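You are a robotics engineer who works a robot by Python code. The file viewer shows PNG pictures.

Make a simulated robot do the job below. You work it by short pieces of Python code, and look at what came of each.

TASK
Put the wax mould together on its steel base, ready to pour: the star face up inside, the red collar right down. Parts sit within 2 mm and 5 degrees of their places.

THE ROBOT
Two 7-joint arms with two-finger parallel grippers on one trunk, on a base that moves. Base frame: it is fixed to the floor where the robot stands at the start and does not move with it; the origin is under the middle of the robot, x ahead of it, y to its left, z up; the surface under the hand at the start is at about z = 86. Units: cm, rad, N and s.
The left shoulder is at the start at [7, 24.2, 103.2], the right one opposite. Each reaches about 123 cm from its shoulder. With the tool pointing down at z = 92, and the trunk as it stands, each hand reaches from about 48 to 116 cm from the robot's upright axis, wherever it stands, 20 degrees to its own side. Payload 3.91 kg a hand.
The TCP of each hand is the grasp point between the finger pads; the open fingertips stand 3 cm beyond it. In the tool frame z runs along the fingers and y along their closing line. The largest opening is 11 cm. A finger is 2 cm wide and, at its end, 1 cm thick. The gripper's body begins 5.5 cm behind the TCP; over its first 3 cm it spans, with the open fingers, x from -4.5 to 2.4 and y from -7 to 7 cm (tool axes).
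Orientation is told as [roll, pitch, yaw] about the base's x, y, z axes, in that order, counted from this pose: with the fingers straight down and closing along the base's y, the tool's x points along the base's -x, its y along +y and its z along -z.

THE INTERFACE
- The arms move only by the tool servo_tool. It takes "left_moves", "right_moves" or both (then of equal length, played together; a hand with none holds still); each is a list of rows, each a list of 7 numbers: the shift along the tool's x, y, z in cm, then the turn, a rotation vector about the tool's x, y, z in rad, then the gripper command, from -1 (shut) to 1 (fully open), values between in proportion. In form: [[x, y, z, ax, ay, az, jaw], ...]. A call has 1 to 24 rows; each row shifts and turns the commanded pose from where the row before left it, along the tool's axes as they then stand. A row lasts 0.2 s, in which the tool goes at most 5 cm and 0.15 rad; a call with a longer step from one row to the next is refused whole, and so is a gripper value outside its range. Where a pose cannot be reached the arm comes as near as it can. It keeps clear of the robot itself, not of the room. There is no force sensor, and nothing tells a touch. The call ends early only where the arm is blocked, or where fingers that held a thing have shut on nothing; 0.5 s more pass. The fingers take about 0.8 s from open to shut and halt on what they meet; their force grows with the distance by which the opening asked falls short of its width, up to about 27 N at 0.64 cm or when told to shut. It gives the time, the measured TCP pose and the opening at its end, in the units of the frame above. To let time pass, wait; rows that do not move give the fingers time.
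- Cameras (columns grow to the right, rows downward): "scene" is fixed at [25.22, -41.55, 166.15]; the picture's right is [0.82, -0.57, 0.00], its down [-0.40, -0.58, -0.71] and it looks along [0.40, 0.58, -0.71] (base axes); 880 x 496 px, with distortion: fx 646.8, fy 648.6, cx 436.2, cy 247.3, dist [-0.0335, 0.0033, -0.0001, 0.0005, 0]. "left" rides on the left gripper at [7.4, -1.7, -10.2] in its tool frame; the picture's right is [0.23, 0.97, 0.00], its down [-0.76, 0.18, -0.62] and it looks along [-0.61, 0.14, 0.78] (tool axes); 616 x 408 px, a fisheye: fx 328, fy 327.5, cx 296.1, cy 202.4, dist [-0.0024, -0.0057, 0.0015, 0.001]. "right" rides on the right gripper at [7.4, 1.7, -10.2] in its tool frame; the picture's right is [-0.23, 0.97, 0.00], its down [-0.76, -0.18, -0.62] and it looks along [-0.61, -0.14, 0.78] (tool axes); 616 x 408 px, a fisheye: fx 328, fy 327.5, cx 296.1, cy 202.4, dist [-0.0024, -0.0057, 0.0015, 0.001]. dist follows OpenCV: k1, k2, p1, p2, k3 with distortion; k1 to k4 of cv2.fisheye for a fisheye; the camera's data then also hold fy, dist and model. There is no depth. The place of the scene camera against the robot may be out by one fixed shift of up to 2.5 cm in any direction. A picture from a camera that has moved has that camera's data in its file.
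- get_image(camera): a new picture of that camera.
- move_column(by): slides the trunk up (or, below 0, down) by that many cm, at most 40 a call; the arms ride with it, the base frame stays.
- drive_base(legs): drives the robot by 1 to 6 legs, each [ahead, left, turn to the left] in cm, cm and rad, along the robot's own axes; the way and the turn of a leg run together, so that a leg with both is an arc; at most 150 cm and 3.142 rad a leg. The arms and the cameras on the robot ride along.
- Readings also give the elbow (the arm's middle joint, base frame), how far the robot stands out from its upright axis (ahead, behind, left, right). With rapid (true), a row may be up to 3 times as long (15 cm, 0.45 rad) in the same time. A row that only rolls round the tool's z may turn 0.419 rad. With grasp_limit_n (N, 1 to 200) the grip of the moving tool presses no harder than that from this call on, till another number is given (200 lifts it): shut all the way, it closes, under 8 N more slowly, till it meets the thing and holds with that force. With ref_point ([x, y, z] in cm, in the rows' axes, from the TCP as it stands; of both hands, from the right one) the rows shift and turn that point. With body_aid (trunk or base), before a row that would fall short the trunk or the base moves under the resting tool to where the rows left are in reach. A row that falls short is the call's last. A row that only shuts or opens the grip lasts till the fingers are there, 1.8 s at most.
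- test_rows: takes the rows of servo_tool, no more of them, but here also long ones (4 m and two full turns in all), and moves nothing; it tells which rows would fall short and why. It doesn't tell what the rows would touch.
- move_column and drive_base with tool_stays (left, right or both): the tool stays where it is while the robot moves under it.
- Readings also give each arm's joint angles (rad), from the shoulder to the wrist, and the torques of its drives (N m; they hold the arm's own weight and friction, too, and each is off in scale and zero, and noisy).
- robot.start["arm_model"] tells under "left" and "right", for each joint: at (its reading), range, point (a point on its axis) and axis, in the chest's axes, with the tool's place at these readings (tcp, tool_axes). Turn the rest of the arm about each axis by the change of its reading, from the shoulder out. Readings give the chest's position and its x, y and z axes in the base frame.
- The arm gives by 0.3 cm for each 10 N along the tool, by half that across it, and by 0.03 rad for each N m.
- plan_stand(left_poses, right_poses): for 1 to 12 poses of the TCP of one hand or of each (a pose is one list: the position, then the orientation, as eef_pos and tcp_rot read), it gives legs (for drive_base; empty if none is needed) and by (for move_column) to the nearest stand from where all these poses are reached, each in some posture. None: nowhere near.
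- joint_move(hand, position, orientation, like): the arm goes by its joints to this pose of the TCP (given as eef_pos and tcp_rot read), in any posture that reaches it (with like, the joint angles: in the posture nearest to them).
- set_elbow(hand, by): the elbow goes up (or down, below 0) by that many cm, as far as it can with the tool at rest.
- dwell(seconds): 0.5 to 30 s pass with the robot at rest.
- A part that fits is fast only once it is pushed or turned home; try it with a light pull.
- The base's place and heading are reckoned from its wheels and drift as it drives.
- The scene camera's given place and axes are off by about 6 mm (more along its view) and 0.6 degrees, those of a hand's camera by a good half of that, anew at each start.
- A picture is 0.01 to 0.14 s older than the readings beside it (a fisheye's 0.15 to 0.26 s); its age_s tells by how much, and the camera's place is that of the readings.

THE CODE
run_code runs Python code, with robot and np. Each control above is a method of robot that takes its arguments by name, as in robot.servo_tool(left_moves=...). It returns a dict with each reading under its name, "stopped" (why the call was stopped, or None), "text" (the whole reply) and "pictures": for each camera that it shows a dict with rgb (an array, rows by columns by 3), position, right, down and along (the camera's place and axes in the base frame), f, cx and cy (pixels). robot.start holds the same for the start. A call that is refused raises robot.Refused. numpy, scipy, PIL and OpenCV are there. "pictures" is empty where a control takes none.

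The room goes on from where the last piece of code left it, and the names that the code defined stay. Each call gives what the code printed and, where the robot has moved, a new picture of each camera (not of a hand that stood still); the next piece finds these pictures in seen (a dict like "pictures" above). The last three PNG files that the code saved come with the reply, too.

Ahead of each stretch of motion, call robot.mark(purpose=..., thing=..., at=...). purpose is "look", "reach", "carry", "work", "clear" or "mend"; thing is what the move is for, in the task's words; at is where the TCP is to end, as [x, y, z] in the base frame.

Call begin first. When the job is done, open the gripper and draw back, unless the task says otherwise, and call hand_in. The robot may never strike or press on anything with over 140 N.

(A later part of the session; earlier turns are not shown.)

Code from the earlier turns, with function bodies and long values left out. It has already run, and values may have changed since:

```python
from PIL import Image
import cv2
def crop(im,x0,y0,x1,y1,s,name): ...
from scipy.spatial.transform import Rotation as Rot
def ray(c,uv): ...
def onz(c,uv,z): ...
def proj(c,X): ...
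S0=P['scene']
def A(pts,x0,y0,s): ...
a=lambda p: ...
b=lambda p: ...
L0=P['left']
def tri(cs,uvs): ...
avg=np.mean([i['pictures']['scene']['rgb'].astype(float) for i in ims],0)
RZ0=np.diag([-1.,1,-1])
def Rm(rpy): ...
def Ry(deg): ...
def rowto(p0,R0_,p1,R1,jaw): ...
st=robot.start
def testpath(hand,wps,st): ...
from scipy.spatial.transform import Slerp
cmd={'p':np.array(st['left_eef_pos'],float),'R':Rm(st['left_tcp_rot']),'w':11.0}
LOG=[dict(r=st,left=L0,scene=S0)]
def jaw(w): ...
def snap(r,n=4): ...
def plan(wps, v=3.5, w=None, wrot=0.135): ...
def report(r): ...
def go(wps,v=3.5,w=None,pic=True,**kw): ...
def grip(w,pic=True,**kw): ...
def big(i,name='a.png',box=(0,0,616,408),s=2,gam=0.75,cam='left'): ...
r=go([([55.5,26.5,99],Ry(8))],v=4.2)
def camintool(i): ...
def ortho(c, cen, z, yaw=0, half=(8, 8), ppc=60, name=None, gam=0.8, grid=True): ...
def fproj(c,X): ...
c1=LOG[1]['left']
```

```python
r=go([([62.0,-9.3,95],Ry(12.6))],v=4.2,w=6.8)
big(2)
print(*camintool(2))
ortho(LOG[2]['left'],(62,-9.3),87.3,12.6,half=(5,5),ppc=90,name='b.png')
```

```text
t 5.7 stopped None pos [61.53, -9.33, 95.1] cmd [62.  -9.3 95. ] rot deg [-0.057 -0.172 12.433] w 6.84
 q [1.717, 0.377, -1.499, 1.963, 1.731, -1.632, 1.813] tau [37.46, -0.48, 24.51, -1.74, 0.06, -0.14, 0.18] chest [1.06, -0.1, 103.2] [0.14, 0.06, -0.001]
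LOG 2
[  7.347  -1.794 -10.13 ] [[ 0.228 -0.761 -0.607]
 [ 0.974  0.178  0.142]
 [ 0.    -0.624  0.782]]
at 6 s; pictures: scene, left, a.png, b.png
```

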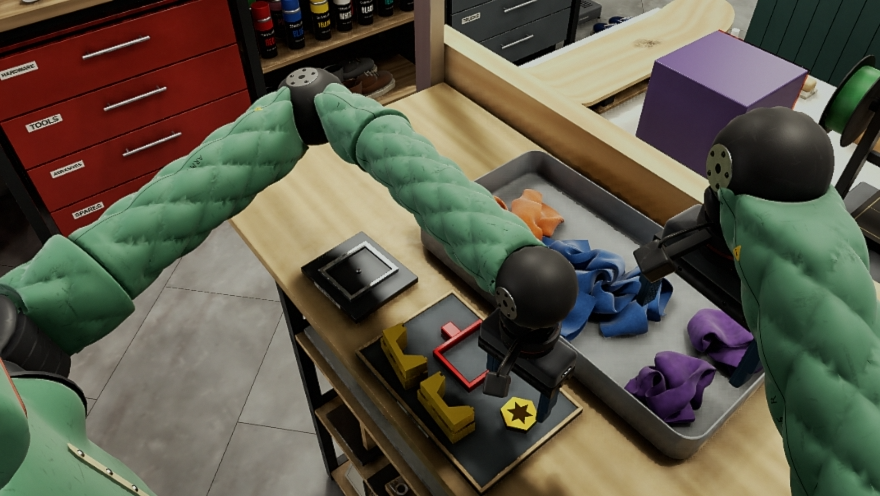

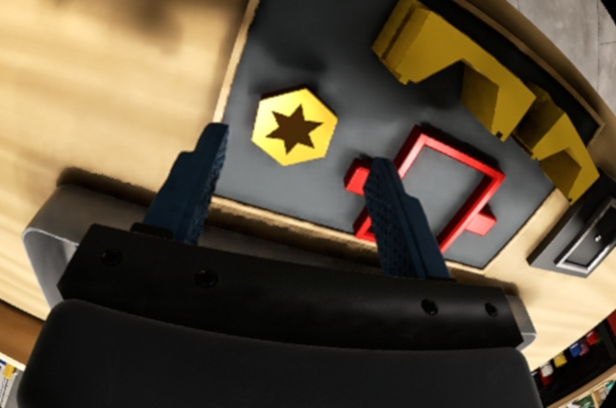

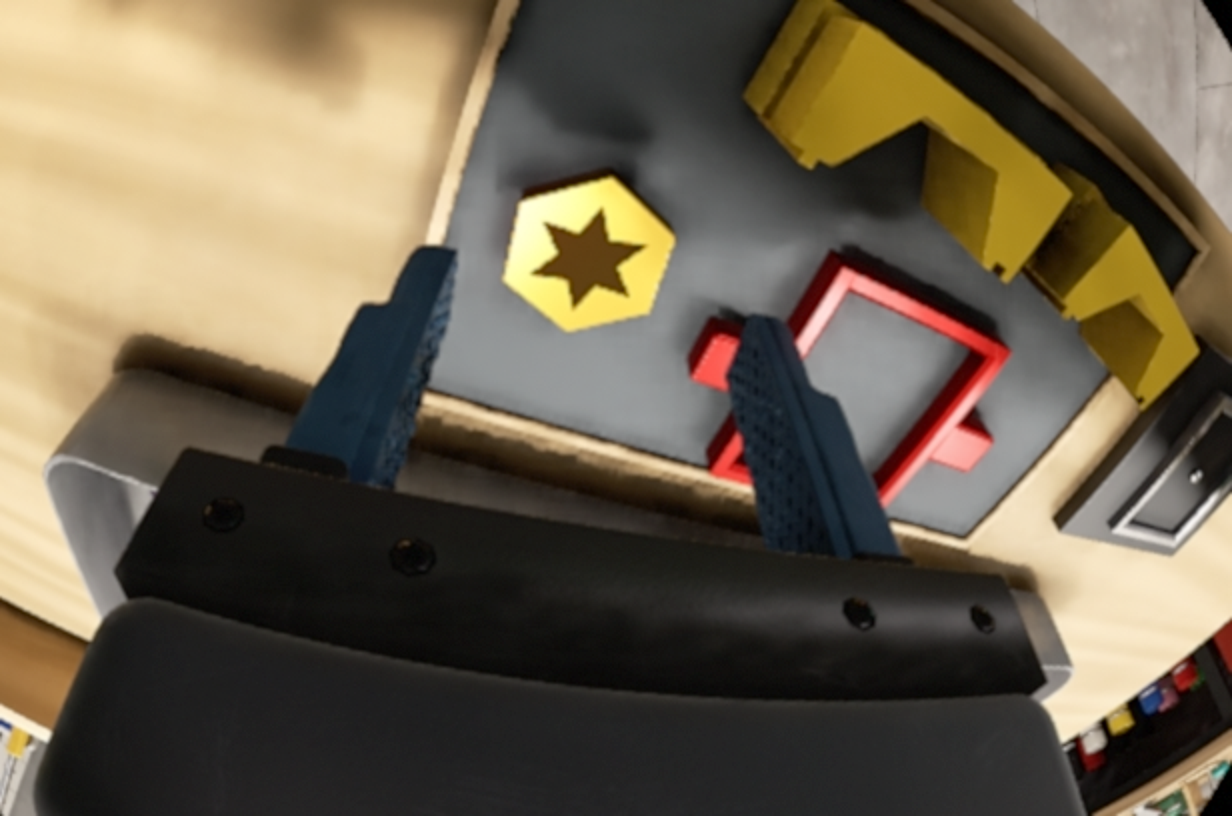

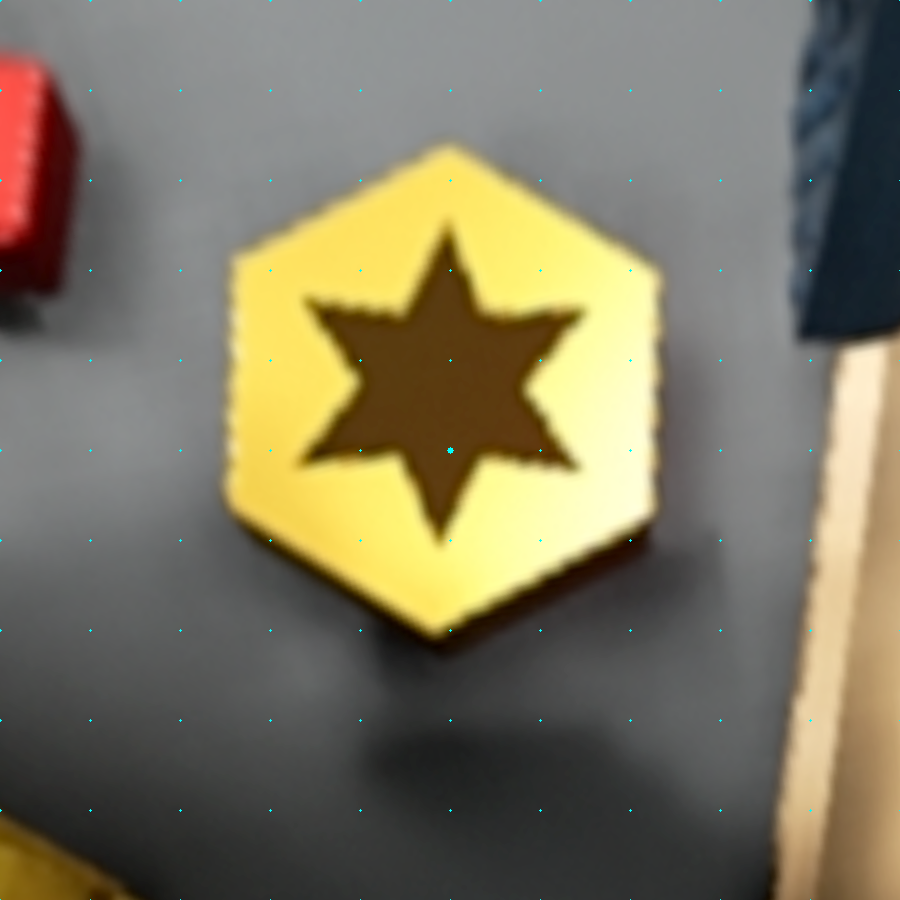

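```python
Ct=Rot.from_matrix([camintool(i)[1] for i in range(3)]).mean().as_matrix();ct=np.array([7.4,-1.73,-10.22])
def toolpose(i):
    c=LOG[i]['left'];Rc=Rot.from_matrix(np.stack([c['right'],c['down'],c['along']],1)).as_matrix()
    R=Rc@Ct.T;return c['position']-R@ct,R
def rpy(R): return Rot.from_matrix(R@RZ0).as_euler('xyz',degrees=True)
for i in range(3):
    p,R=toolpose(i);print(p,rpy(R),LOG[i]['r']['left_eef_pos'],np.degrees(LOG[i]['r']['left_tcp_rot']))
print([robot.get_image(camera='left')['pictures']['left']['position'] for k in range(3)],seen['left']['position'])
big(2,'a.png',(335,0,616,285),4,gam=0.7)
big(2,'b.png',(170,75,440,225),5,gam=0.5)
big(1,'c.png',(130,95,450,225),4,gam=0.5)
```

```text
[ 65.715  46.538 111.733] [-0.028  0.206 -0.052] [65.67, 46.52, 111.67] [-0.057  0.115 -0.057]
[55.139 26.34  99.075] [ 0.158 -0.232  8.108] [55.24, 26.35, 98.98] [ 0.172 -0.172  8.136]
[61.601 -9.38  95.014] [-0.073 -0.203 12.456] [61.53, -9.33, 95.1] [-0.057 -0.172 12.433]
[array([ 54.71, -12.66, 105.21]), array([ 54.71, -12.66, 105.21]), array([ 54.71, -12.66, 105.21])] [ 54.71 -12.66 105.21]
at 6 s; pictures: a.png, b.png, c.png
```

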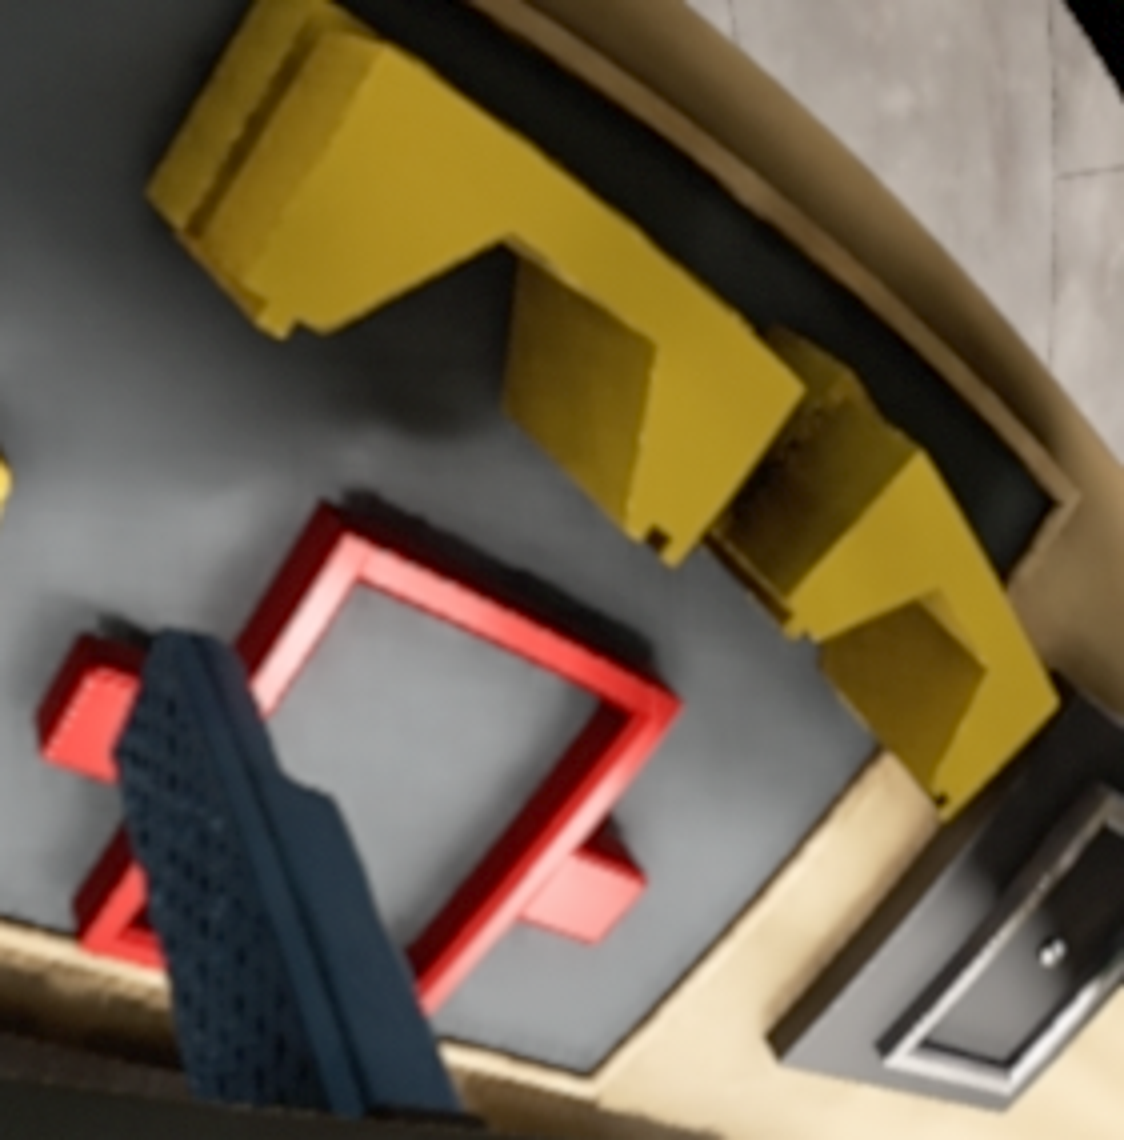

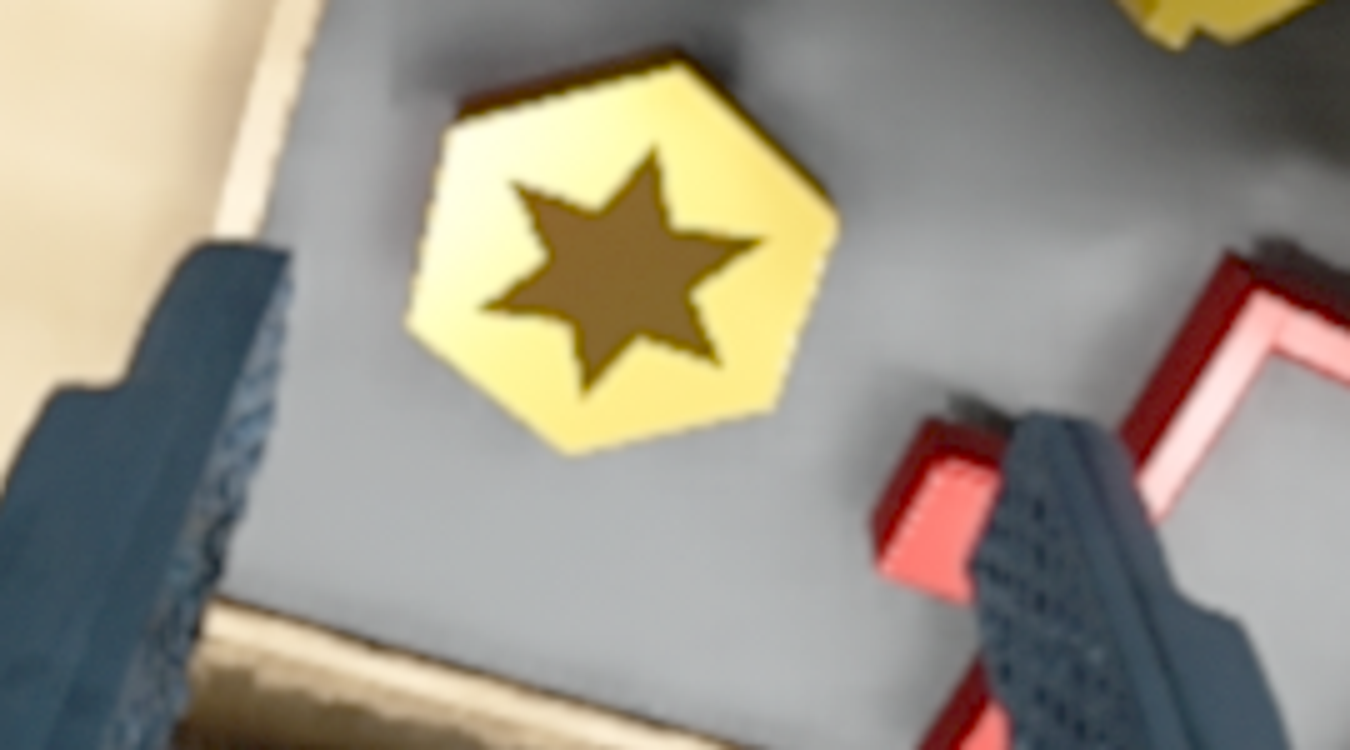

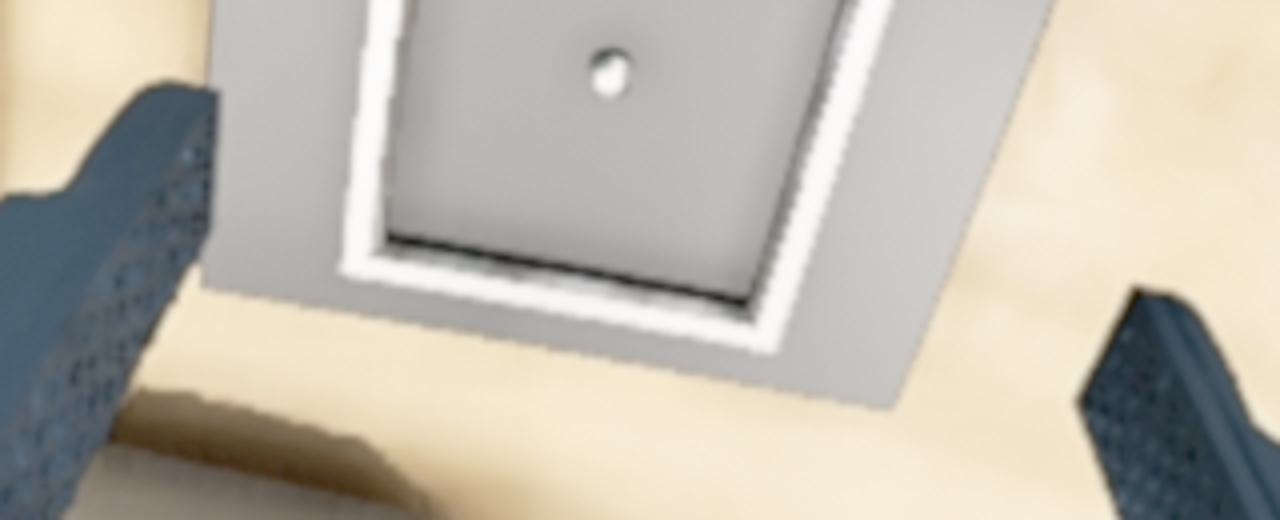

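```python
from scipy.optimize import least_squares
OBS=[]  # (name, view, uv); view: ('l',i) or ('s',i)
def add(view,box,**k):
    for n,p in k.items(): OBS.append((n,view,A([p],*box)[0]))
add(('s',0),(290,220,8),bFL=(575,89),bFR=(1025,460),bNR=(530,795),bNL=(88,380),rFL=(603,165),rFR=(872,385),rNR=(487,635),rNL=(230,398))
add(('s',0),(372,305,7),h1=(990,641),h0=(1123,667),h5=(1171,783),h4=(1085,879),h3=(950,852),h2=(898,737),cFL=(756,99),cFR=(1018,338),cNR=(682,582),cNL=(426,322),
    A0=(75,184),A1=(214,126),A3=(170,252),A4=(224,346),A7=(236,467),B0=(338,542),B1=(476,461),B3=(455,610),B4=(538,714),B7=(578,843),Bb7=(571,969),Bb6=(718,876))
add(('l',0),(0,0,5),bFR=(375,97),bFL=(953,24))
add(('l',1),(150,0,4),bNR=(168,37),bNL=(1032,220),bFL=(813,790),bFR=(122,666),rNR=(326,149),rNL=(850,259),rFL=(695,733),rFR=(259,652))
add(('l',1),(0,0,7),A0=(522,92),A1=(457,417),A3=(302,127),A4=(124,74),cNL=(266,430),cFL=(331,1102))
add(('l',2),(335,0,4),B7=(388,43),B0=(806,388),B1=(675,567),B3=(657,346),B4=(508,235),A7=(920,449),A0=(1060,706),A1=(945,820),A3=(987,665),A4=(938,590),Bb6=(146,193),cNR=(345,533),cNL=(683,706),bFR=(782,1062),bFL=(1003,1110),rFR=(886,1058),rFL=(1012,1092))
add(('l',2),(170,75,5),h3=(680,60),h2=(842,220),h1=(776,410),h0=(568,458),h5=(404,325),h4=(448,126))
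FOBS=[]
for uv,X in [((218,92),(1,-5.5)),((211,232),(-1,-5.5)),((1137,287),(1,5.5)),((1076,402),(-1,5.5))]: FOBS.append((A([uv],130,95,4)[0],X))
for uv,X in [((292,253),(1,-3.41)),((277,425),(-1,-3.41)),((1020,415),(1,3.41)),((972,560),(-1,3.41))]: FOBS.append((A([uv],170,75,5)[0],X))
def mkcam(c,p,Rc):
    d=dict(c);d.update(position=p,right=Rc[:,0],down=Rc[:,1],along=Rc[:,2]);return d
rv=lambda v:Rot.from_rotvec(v).as_matrix()
def toolcam(he,i=1): return mkcam(LOG[i]['left'],ct+he[:3],rv(he[3:])@Ct)
def lcam(i,he,dv=np.zeros(6)):
    p,R=toolpose(i);p=(p+np.array(LOG[i]['r']['left_eef_pos']))/2+dv[:3];R=rv(dv[3:])@R
    return mkcam(LOG[i]['left'],p+R@(ct+he[:3]),R@rv(he[3:])@Ct)
def scam(i,sc):
    c=LOG[i]['scene'];return mkcam(c,c['position']+sc[:3],rv(sc[3:])@np.stack([c['right'],c['down'],c['along']],1))
def BA(groups):
    names=sorted({o[0] for o in OBS if sum(q[0]==o[0] for q in OBS)>1});views=sorted({o[1][1] for o in OBS if o[1][0]=='l'})
    obs=[o for o in OBS if o[0] in names]
    z6=np.zeros(6)
    X0=[tri([lcam(o[1][1],z6) if o[1][0]=='l' else scam(0,np.array([1,.3,0,0,0,0])) for o in obs if o[0]==n],[o[2] for o in obs if o[0]==n])[0] for n in names]
    nv=len(views)
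    def f(x):
        he,sc,fa=x[:6],x[6:12],x[12:14];dv=x[14:14+6*nv].reshape(-1,6);X=dict(zip(names,x[14+6*nv:].reshape(-1,3)))
        cs={('l',v):lcam(v,he,dv[k]) for k,v in enumerate(views)};s=scam(0,sc)
        r=[(fproj(cs.get(o[1],s),X[o[0]])[0]-o[2])/0.4 for o in obs]
        tc=toolcam(he)
        r+=[(fproj(tc,[q[0]*fa[0],q[1],fa[1]])[0]-uv)/0.7 for uv,q in FOBS]
        r+=[he[:3]/.25,he[3:]/.005,sc[:3]/1.5,sc[3:]/.01,(fa-[1,3])/[.1,.07],(dv/([.06]*3+[.0015]*3)).ravel()]
        for g in groups:
            z=np.array([X[n][2] for n in names if g(n)]);r.append((z-z.mean())/.02)
        return np.concatenate(r)
    s=least_squares(f,np.r_[np.zeros(12),1,3,np.zeros(6*nv),np.ravel(X0)],loss='soft_l1')
    x=s.x;sd=np.sqrt(np.diag(np.linalg.inv(s.jac.T@s.jac)))
    print('he',x[:6],'sd',sd[:6],'\nsc',x[6:12],'fa',x[12:14]);print(x[14:14+6*nv].reshape(-1,6));print('rms',np.sqrt(np.mean(s.fun[:2*len(obs)]**2))*.4,'fing',s.fun[2*len(obs):2*len(obs)+2*len(FOBS)]*.7)
    return x[:6],x[6:12],dict(zip(names,x[14+6*nv:].reshape(-1,3)))
GR=[lambda n:n[0]=='b',lambda n:n[0]=='r',lambda n:n[0]=='h',lambda n:n[0]=='c',lambda n:n[0] in 'AB' and n[1]!='b']
he,sc,X=BA(GR)
for n in X: print(n,X[n])
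print(np.mean([X['h%d'%k] for k in range(6)],0),np.mean([X[k] for k in X if k[0]=='r'],0),np.mean([X[k] for k in X if k[0]=='b'],0))
```

```text
he [ 0.113 -0.166  0.186  0.004 -0.002 -0.003] sd [0.059 0.041 0.088 0.002 0.004 0.002] 
sc [ 2.464  0.755 -0.291 -0.007  0.006  0.009] fa [0.907 2.988]
[[-0.016 -0.023  0.003 -0.     0.    -0.   ]
 [ 0.041  0.063  0.006 -0.    -0.     0.002]
 [-0.022 -0.025 -0.008  0.    -0.    -0.001]]
rms 0.2850426067539542 fing [ 0.011  0.21  -0.2   -0.575 -0.452 -0.015  0.374 -0.131  1.179  0.436
 -0.527  0.127  1.355 -0.926 -2.014  0.432]
A0 [52.937 10.893 90.807]
A1 [56.158 10.528 90.793]
A3 [53.583  8.192 90.787]
A4 [53.32   5.618 90.793]
A7 [52.015  3.132 90.796]
B0 [52.701  0.494 90.794]
B1 [55.957  0.541 90.794]
B3 [53.724 -2.038 90.795]
B4 [53.819 -4.753 90.793]
B7 [52.8   -7.309 90.798]
Bb6 [56.11  -7.54  86.577]
bFL [62.227 34.23  87.014]
bFR [64.504 19.57  87.023]
bNL [49.577 32.233 87.021]
bNR [51.932 17.578 87.022]
cFL [67.311  6.392 87.946]
cNL [58.131  5.582 87.939]
cNR [58.851 -2.52  87.942]
h0 [65.023 -8.816 87.55 ]
h1 [63.239 -6.805 87.55 ]
h2 [60.591 -7.35  87.549]
h3 [59.685 -9.921 87.549]
h4 [ 61.514 -11.919  87.55 ]
h5 [ 64.126 -11.399  87.552]
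rFL [61.193 30.91  87.952]
rFR [62.517 22.323 87.944]
rNL [51.5   29.377 87.947]
rNR [52.851 20.864 87.948]
[62.363 -9.368 87.55 ] [57.015 25.868 87.947] [57.06  25.903 87.02 ]
at 6 s; pictures: none, as the robot has not moved
```

```python
def drop(c,Xt,uv):
    hs=np.linspace(0,6,601);p=fproj(c,Xt-hs[:,None]*[0,0,1]);p=p-p[0]+uv[0]
    d=np.linalg.norm(p-uv[1],axis=1);return hs[d.argmin()],round(d.min(),2)
s0=scam(0,sc);l2=lcam(2,he);l1=lcam(1,he)
print('hex',drop(s0,X['h4'],A([(1085,879),(1079,900)],372,305,7)),drop(l2,X['h4'],A([(448,126),(461,102)],170,75,5)),drop(l2,X['h3'],A([(680,60),(677,44)],170,75,5)))
print('collar',drop(s0,X['cNR'],A([(682,582),(680,612)],372,305,7)),drop(l2,X['cNR'],A([(1255,290),(1228,252)],170,75,5)),drop(l1,X['cFL'],A([(331,1102),(381,1052)],0,0,7)),drop(l1,X['cNL'],A([(266,430),(328,397)],0,0,7)))
print('half',drop(l2,X['B3'],A([(657,346),(520,262)],335,0,4)),drop(l1,X['A4'],A([(-10,275),(250,170)],0,0,7)))
print('tray inner corner',tri([s0,l2,l1],[a([[537,70]]),A([[590,1077]],335,0,4),A([[236,340]],0,0,2)]))
print('base',drop(s0,X['bNR'],b([(530,795),(530,830)])),drop(l2,X['bFR'],A([(782,1062),(765,1037)],335,0,4)))
crop((255*(avg/255)**0.5).astype(np.uint8),495,390,545,440,18,'a.png')
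big(2,'b.png',(240,75,350,175),9,gam=0.45)
```

```text
hex (np.float64(0.8200000000000001), np.float64(0.25)) (np.float64(0.86), np.float64(1.1)) (np.float64(0.59), np.float64(0.4))
collar (np.float64(1.1), np.float64(0.02)) (np.float64(1.08), np.float64(0.17)) (np.float64(1.28), np.float64(0.08)) (np.float64(1.22), np.float64(0.08))
half (np.float64(4.03), np.float64(1.75)) (np.float64(4.54), np.float64(4.16))
tray inner corner (array([67.214, 13.658, 86.838]), [0.043, 0.132, 0.155])
base (np.float64(1.07), np.float64(0.63)) (np.float64(0.97), np.float64(0.7))
at 6 s; pictures: a.png, b.png
```

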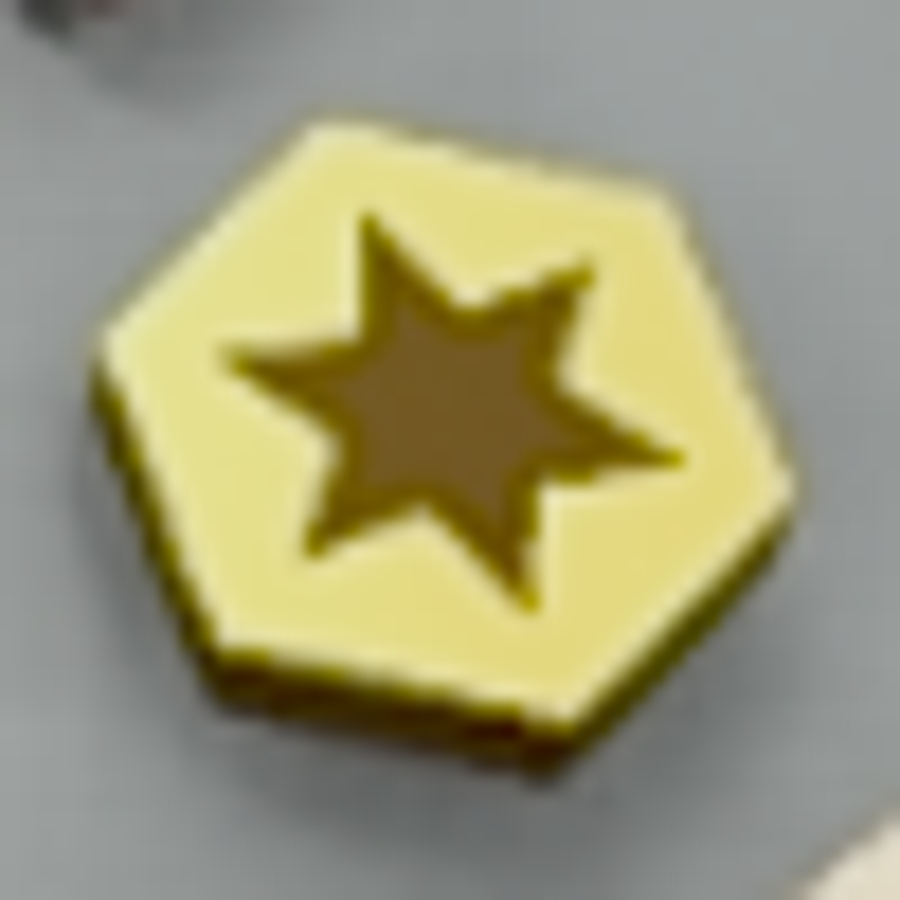

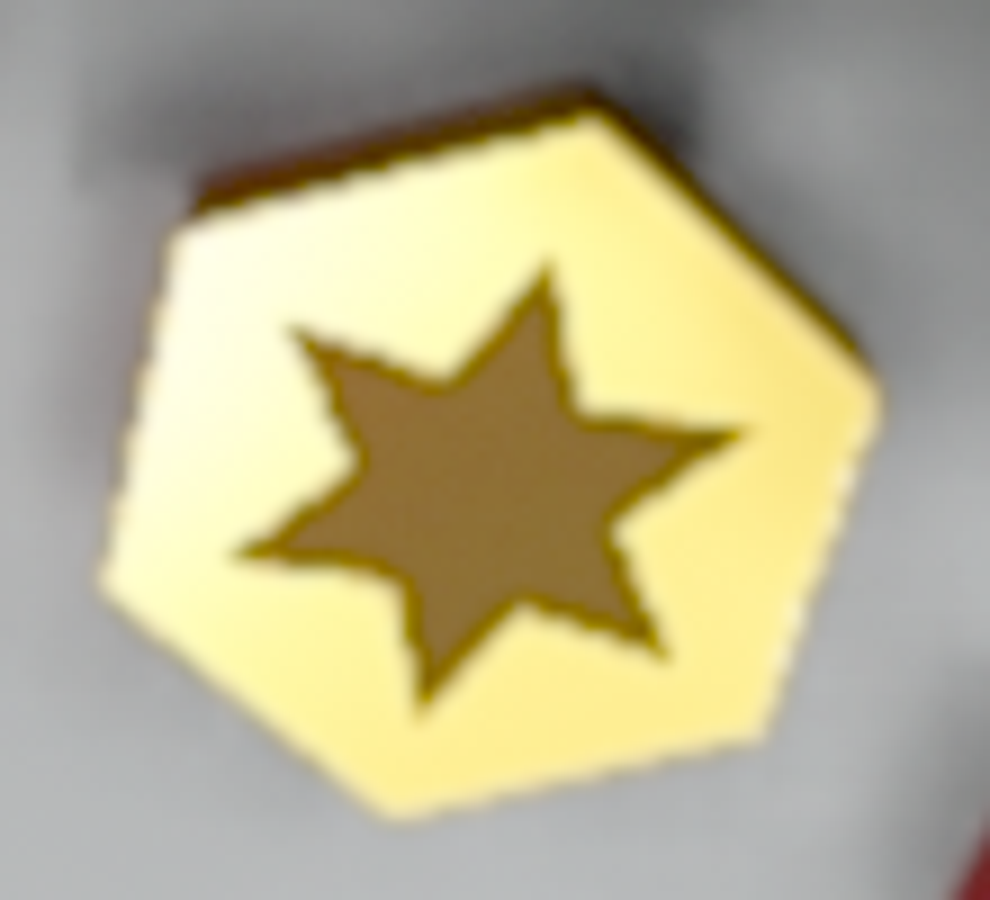

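```python
def est(i=-1):
    p,R=toolpose(i);r=LOG[i]['r']
    return (p+np.array(r['left_eef_pos']))/2,Rot.from_matrix([R,Rm(r['left_tcp_rot'])]).mean().as_matrix()
def sync():
    p,R=est();cmd.update(p=p,R=R)
def where():
    p,R=est();print('est',p,rpy(R))
sync()
r=go([([62.36,-9.37,92],Ry(11.4),2.0),([62.36,-9.37,89.95],Ry(11.4),1.0)],w=5.8)
where()
big(3,'a.png',(160,80,460,300),4,gam=0.6)
big(3,'b.png',(470,360,570,450),9,gam=0.6,cam='scene')
```

```text
t 7.0 stopped None pos [62.8, -9.36, 89.99] cmd [62.36 -9.37 89.95] rot deg [ 0.229  0.057 11.688] w 5.82
 q [1.66, 0.377, -1.539, 1.955, 1.663, -1.6, 1.784] tau [38.03, -0.07, 24.5, 0.15, -0.06, -0.12, 0.16] chest [1.08, -0.11, 103.19] [0.14, 0.06, -0.001]
LOG 3
est [62.799 -9.352 89.965] [ 0.17   0.083 11.64 ]
at 7 s; pictures: scene, left, a.png, b.png
```

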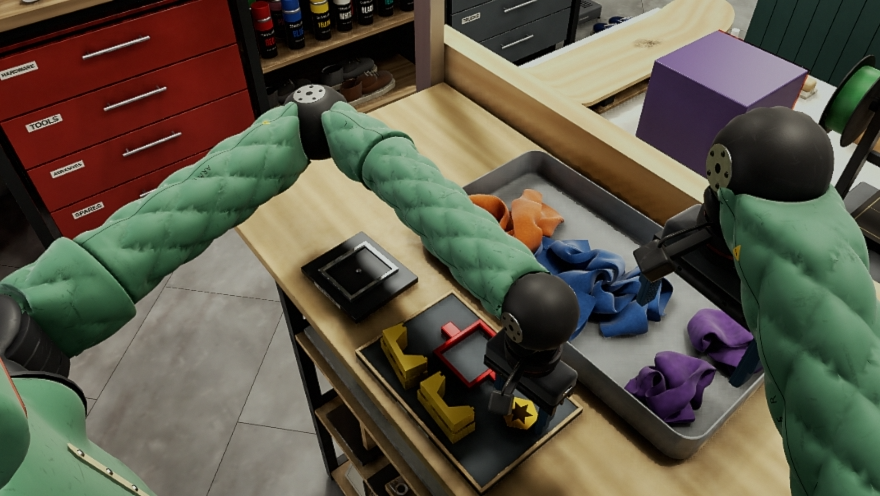

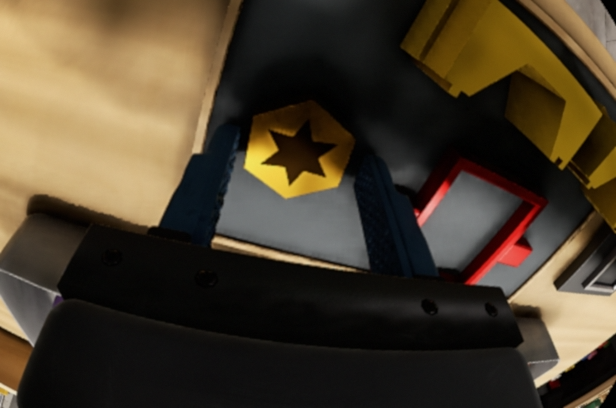

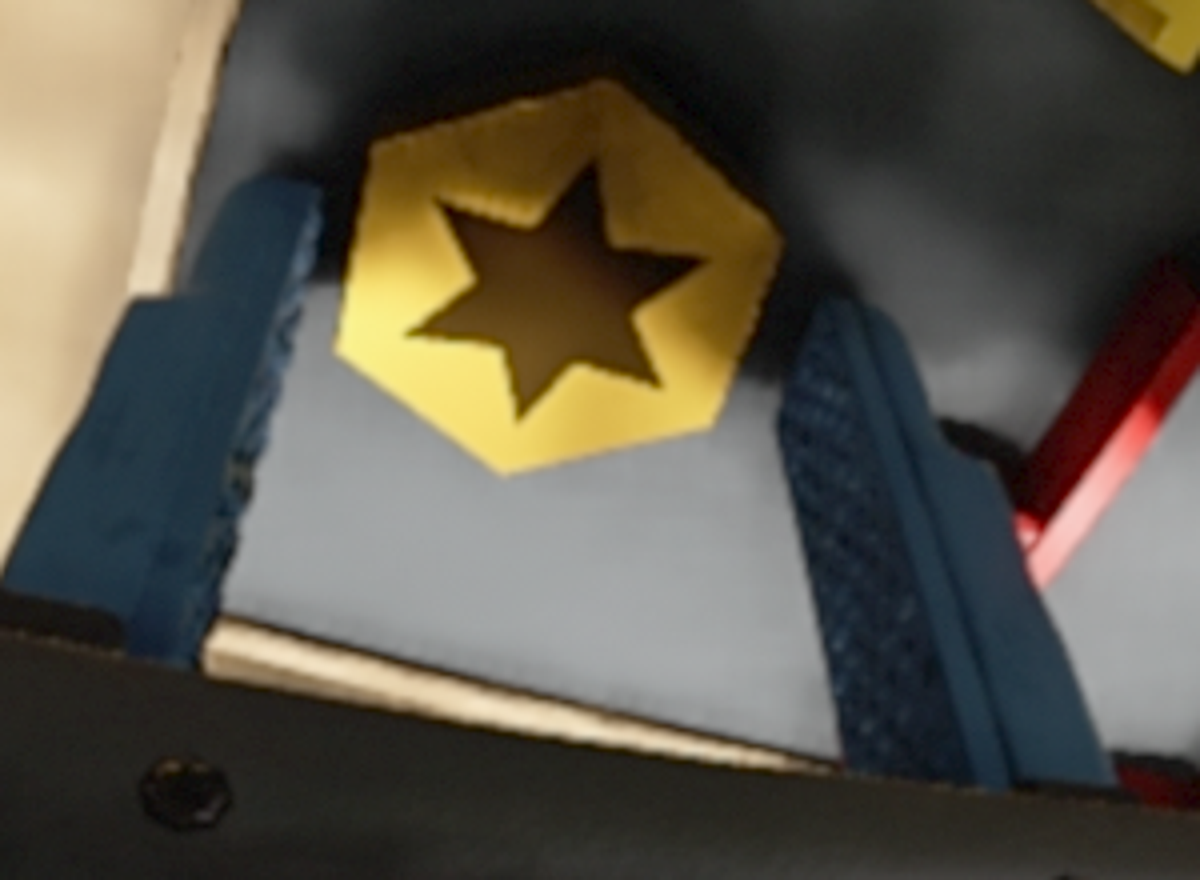

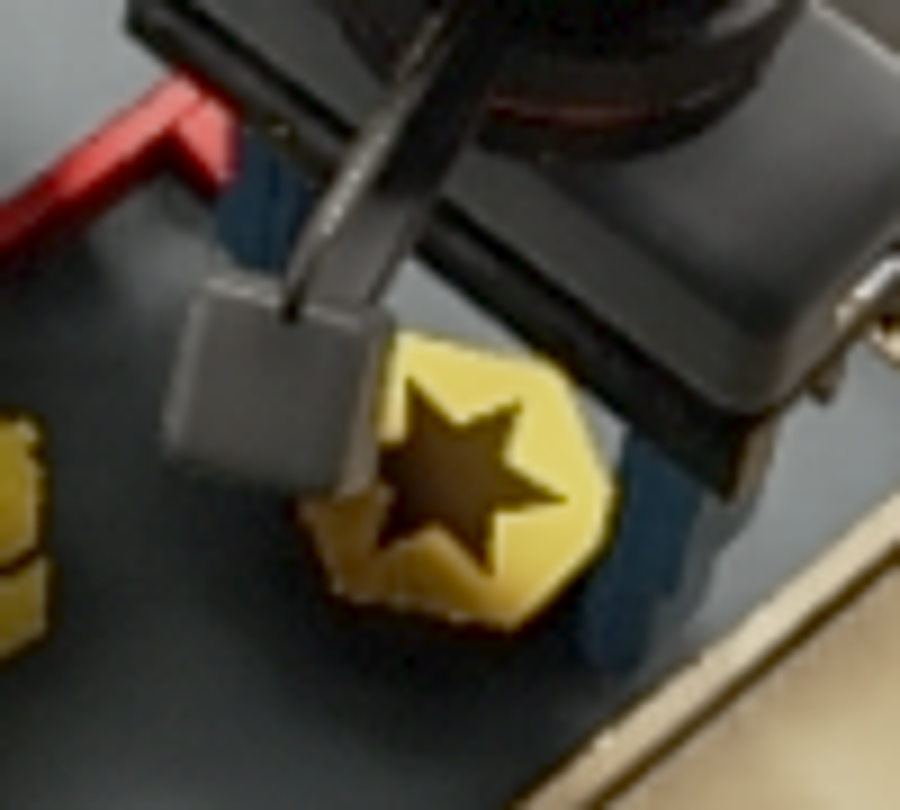

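```python
p2,R2=est(2)
D=Ry(12.6)@R2.T
cmd['p']=np.array([62,-9.3,95.])+D@(cmd['p']-p2);cmd['R']=D@cmd['R'];print(cmd['p'],rpy(cmd['R']))
add(('l',3),(160,80,4),h3=(607,76),h2=(787,240),h1=(714,428),h0=(505,478),h5=(332,351),h4=(370,146))
he,sc,X=BA(GR)
hc=np.mean([X['h%d'%k] for k in range(6)],0);print(hc)
# sub-pixel edge fitting
from scipy.ndimage import map_coordinates,gaussian_filter1d
def lin(c): return (c['rgb']/255.)**1.0
def edgepts(c,segs,rng=3.0,step=2.0,trim=0.12,minc=0.03):
    im=lin(c);out=[]
    for k,(a_,b_) in enumerate(segs):
        uv=fproj(c,[a_,b_]);n=max(2,int(np.linalg.norm(uv[1]-uv[0])*(1-2*trim)/step))
        for t in np.linspace(trim,1-trim,n):
            q=fproj(c,[a_+(b_-a_)*t,a_+(b_-a_)*(t+.01)]);d=q[1]-q[0];d/=np.linalg.norm(d);nn=np.array([-d[1],d[0]])
            if not(4<q[0][0]<im.shape[1]-5 and 4<q[0][1]<im.shape[0]-5): continue
            s=np.arange(-rng-1,rng+1.01,.1);pr=0
            for o in (-1,0,1):
                pp=q[0]+s[:,None]*nn+o*d
                pr=pr+np.stack([map_coordinates(im[...,ch],[pp[:,1],pp[:,0]],order=1) for ch in range(3)],1)/3
            g=np.linalg.norm(gaussian_filter1d(pr,5,axis=0,order=1),axis=1)*10;g=g[10:-10];s=s[10:-10];j=g.argmax()
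            if j in(0,len(g)-1) or g[j]<minc: continue
            out.append((k,t,q[0]+s[j]*nn,nn))
    return out
def eres(c,segs,E):
    Xp=np.array([segs[k][0]+(segs[k][1]-segs[k][0])*t for k,t,_,_ in E])
    return ((fproj(c,Xp)-np.array([e[2] for e in E]))*np.array([e[3] for e in E])).sum(1)
def efit(cs,model,x0,sd,rngs=(5,3,2),sel=None):
    x=np.array(x0,float);sd=np.array(sd,float)
    for rg in rngs:
        Es=[edgepts(c,model(x),rg) for c in cs]
        if sel: Es=[[e for e in E if s_ is None or s_(e)] for E,s_ in zip(Es,sel)]
        s=least_squares(lambda y:np.concatenate([eres(c,model(y),E)/.3 for c,E in zip(cs,Es) if E]+[(y-x0)/sd]*1),x,loss='soft_l1',x_scale=sd);x=s.x
    print('fit',x,'sd',np.sqrt(np.diag(np.linalg.inv(s.jac.T@s.jac))),'n',[len(E) for E in Es],'med',round(np.median(np.abs(s.fun[:-len(x)]))*.3,2))
    return x
def draw(c,segs,box,s,name,gam=0.6):
    g=(255*(c['rgb']/255.)**gam).astype(np.uint8);x0,y0,x1,y1=box
    o=np.array(Image.fromarray(g[y0:y1,x0:x1]).resize(((x1-x0)*s,(y1-y0)*s),Image.BICUBIC))
    for a_,b_ in segs:
        q=(fproj(c,a_+(b_-a_)*np.linspace(0,1,12)[:,None])-[x0,y0]+.5)*s-.5
        cv2.polylines(o,[(q*16).astype(np.int32)],False,(0,255,255),1,cv2.LINE_AA,4)
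    Image.fromarray(o).save(name)
def place(pts,x,y,z,yaw,rx=0,ry=0):
    pts=np.array(pts,float)
    if pts.shape[1]==2: pts=np.c_[pts,np.zeros(len(pts))]
    return pts@Rot.from_euler('xyz',[rx,ry,yaw],degrees=True).as_matrix().T+[x,y,z]
loop=lambda p:[(p[i],p[(i+1)%len(p)]) for i in range(len(p))]
def hexm(x):
    t=np.radians(np.arange(6)*60);return loop(place(np.c_[np.cos(t),np.sin(t)]*x[4],*x[:4],*x[5:7]))
for i in (2,3): efit([lcam(i,he)],hexm,[*hc,11.4,2.7],[1,1,.001,3,.2])
efit([lcam(2,he),lcam(3,he)],hexm,[*hc,11.4,2.7],[1,1,1,3,.2])
```

```text
[62.777 -9.311 89.89 ] [ 0.062  0.188 11.556]
he [ 0.137 -0.178  0.203  0.003 -0.004 -0.004] sd [0.062 0.044 0.088 0.002 0.004 0.002] 
sc [ 2.401  0.414  0.09  -0.007  0.007  0.008] fa [0.908 2.988]
[[-0.009 -0.009  0.003 -0.     0.    -0.   ]
 [ 0.035  0.035 -0.012 -0.     0.     0.002]
 [ 0.021 -0.188 -0.081  0.    -0.    -0.   ]
 [-0.062  0.043  0.174  0.    -0.    -0.   ]]
rms 0.3097763814211012 fing [ 0.001  0.212 -0.202 -0.564 -0.44  -0.012  0.347 -0.146  1.194  0.442
 -0.517  0.136  1.381 -0.919 -2.022  0.424]
[62.565 -9.471 87.153]
fit [62.577 -9.26  87.153 11.306  2.722] sd [0.003 0.003 0.001 0.206 0.003] n [94] med 0.11
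fit [62.51  -9.559 87.153 11.225  2.663] sd [0.003 0.003 0.001 0.171 0.002] n [122] med 0.2
fit [64.262 -8.709 83.773 11.226  3.364] sd [0.082 0.038 0.157 0.17  0.032] n [66, 122] med 0.39
at 7 s; pictures: none, as the robot has not moved
```

```python
big(3,'a.png',(385,0,616,300),4,gam=0.5)
o=[(255*(q[300:450,400:580]/255.)**0.6).astype(np.uint8) for q in (avg,LOG[3]['scene']['rgb'])]
Image.fromarray(np.concatenate(o,1)).resize((360*4,600),Image.BICUBIC).save('b.png')
draw(lcam(3,he),hexm([62.51,-9.559,87.153,11.225,2.663]),(220,80,380,220),7,'c.png')
for i in (2,3): print(toolpose(i)[0],rpy(toolpose(i)[1]),LOG[i]['r']['chest axes'])
```

```text
[61.601 -9.38  95.014] [-0.073 -0.203 12.456] [[0.9999, -0.0001, -0.0101], [0.0002, 1.0, 0.002], [0.0101, -0.002, 0.9999]]
[62.799 -9.343 89.939] [ 0.11   0.109 11.591] [[0.9999, 0.0, -0.0102], [0.0, 1.0, 0.0021], [0.0102, -0.0021, 0.9999]]
at 7 s; pictures: a.png, b.png, c.png
```

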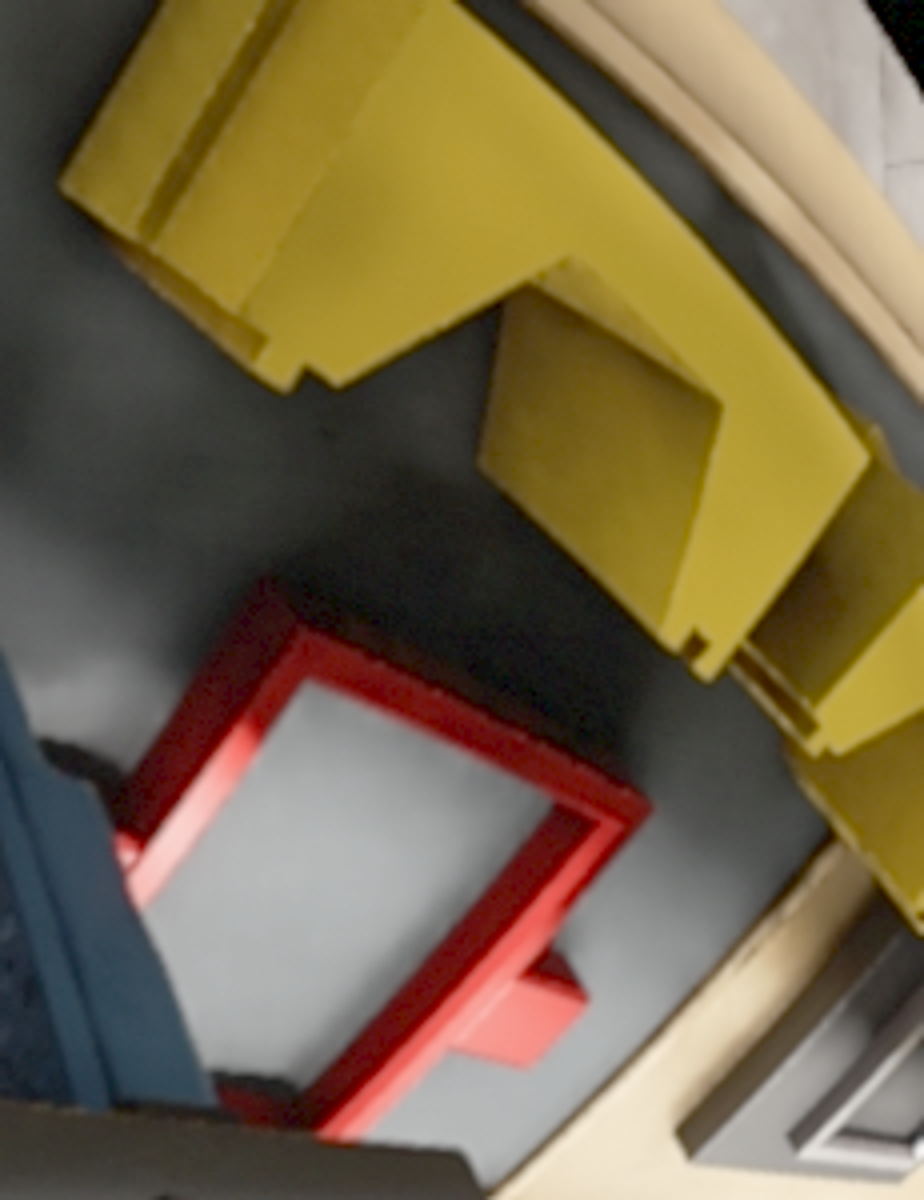

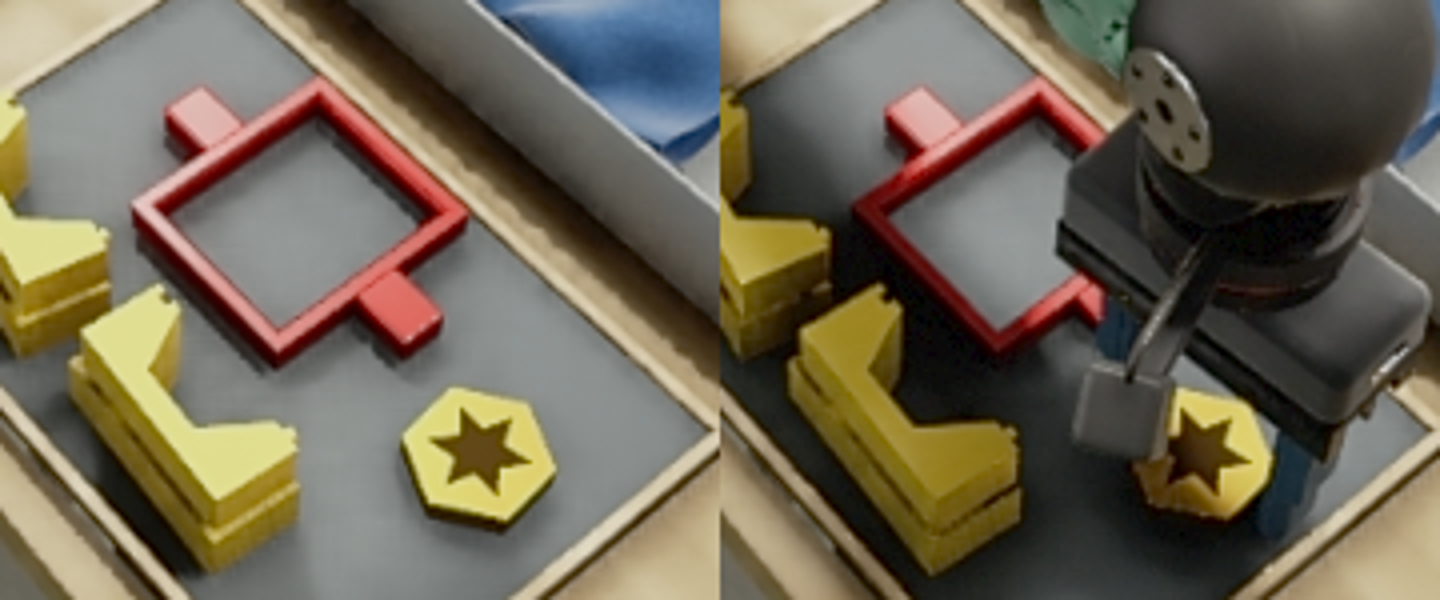

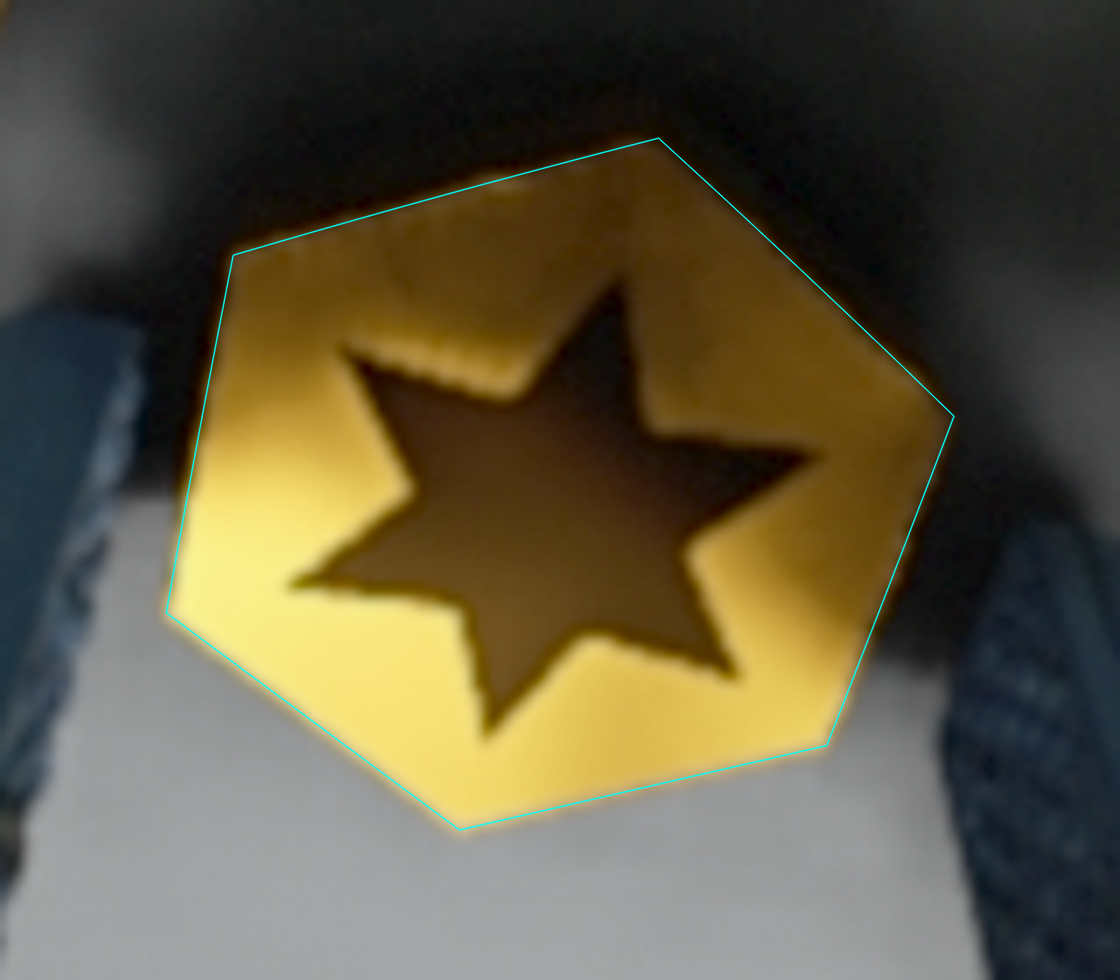

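```python
o=[(255*(q[310:400,425:525]/255.)**0.5).astype(np.uint8) for q in (avg,LOG[3]['scene']['rgb'])]
Image.fromarray(np.concatenate(o,1)).resize((200*7,630),Image.BICUBIC).save('b.png')
add(('l',3),(385,0,4),B0=(869,457),B1=(708,685),B3=(722,404),B4=(568,256),Bb6=(58,187),cNL=(653,808),cNR=(300,627),bFR=(693,1162),rFR=(800,1155))
he,sc,X=BA(GR)
for n in X: print(n,X[n])
```

```text
he [ 0.118 -0.186  0.193  0.003 -0.002 -0.004] sd [0.057 0.043 0.087 0.002 0.004 0.002] 
sc [ 2.491  0.385 -0.091 -0.006  0.007  0.009] fa [0.907 2.988]
[[-0.009 -0.011  0.004 -0.     0.    -0.   ]
 [ 0.037  0.041 -0.014 -0.     0.     0.002]
 [ 0.031 -0.175 -0.082  0.    -0.001 -0.   ]
 [-0.104  0.039  0.293  0.     0.    -0.   ]]
rms 0.29839039272660445 fing [ 0.016  0.199 -0.216 -0.576 -0.459  0.001  0.346 -0.135  1.215  0.437
 -0.516  0.131  1.379 -0.906 -2.015  0.433]
A0 [52.968 10.82  90.691]
A1 [56.202 10.457 90.678]
A3 [53.62   8.109 90.671]
A4 [53.358  5.526 90.676]
A7 [52.052  3.024 90.68 ]
B0 [52.737  0.374 90.678]
B1 [56.039  0.456 90.681]
B3 [53.76  -2.179 90.677]
B4 [53.869 -4.897 90.675]
B7 [52.851 -7.455 90.681]
Bb6 [56.182 -7.66  86.404]
bFL [62.268 34.252 86.921]
bFR [64.559 19.551 86.929]
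bNL [49.574 32.245 86.927]
bNR [51.948 17.541 86.927]
cFL [67.412  6.313 87.809]
cNL [58.194  5.489 87.8  ]
cNR [58.923 -2.628 87.805]
h0 [65.151 -8.917 87.336]
h1 [63.356 -6.906 87.335]
h2 [60.705 -7.441 87.336]
h3 [ 59.833 -10.106  87.335]
h4 [ 61.623 -12.06   87.337]
h5 [ 64.26  -11.534  87.339]
rFL [61.248 30.937 87.835]
rFR [62.578 22.308 87.824]
rNL [51.511 29.387 87.829]
rNR [52.873 20.836 87.83 ]
at 7 s; pictures: b.png
```

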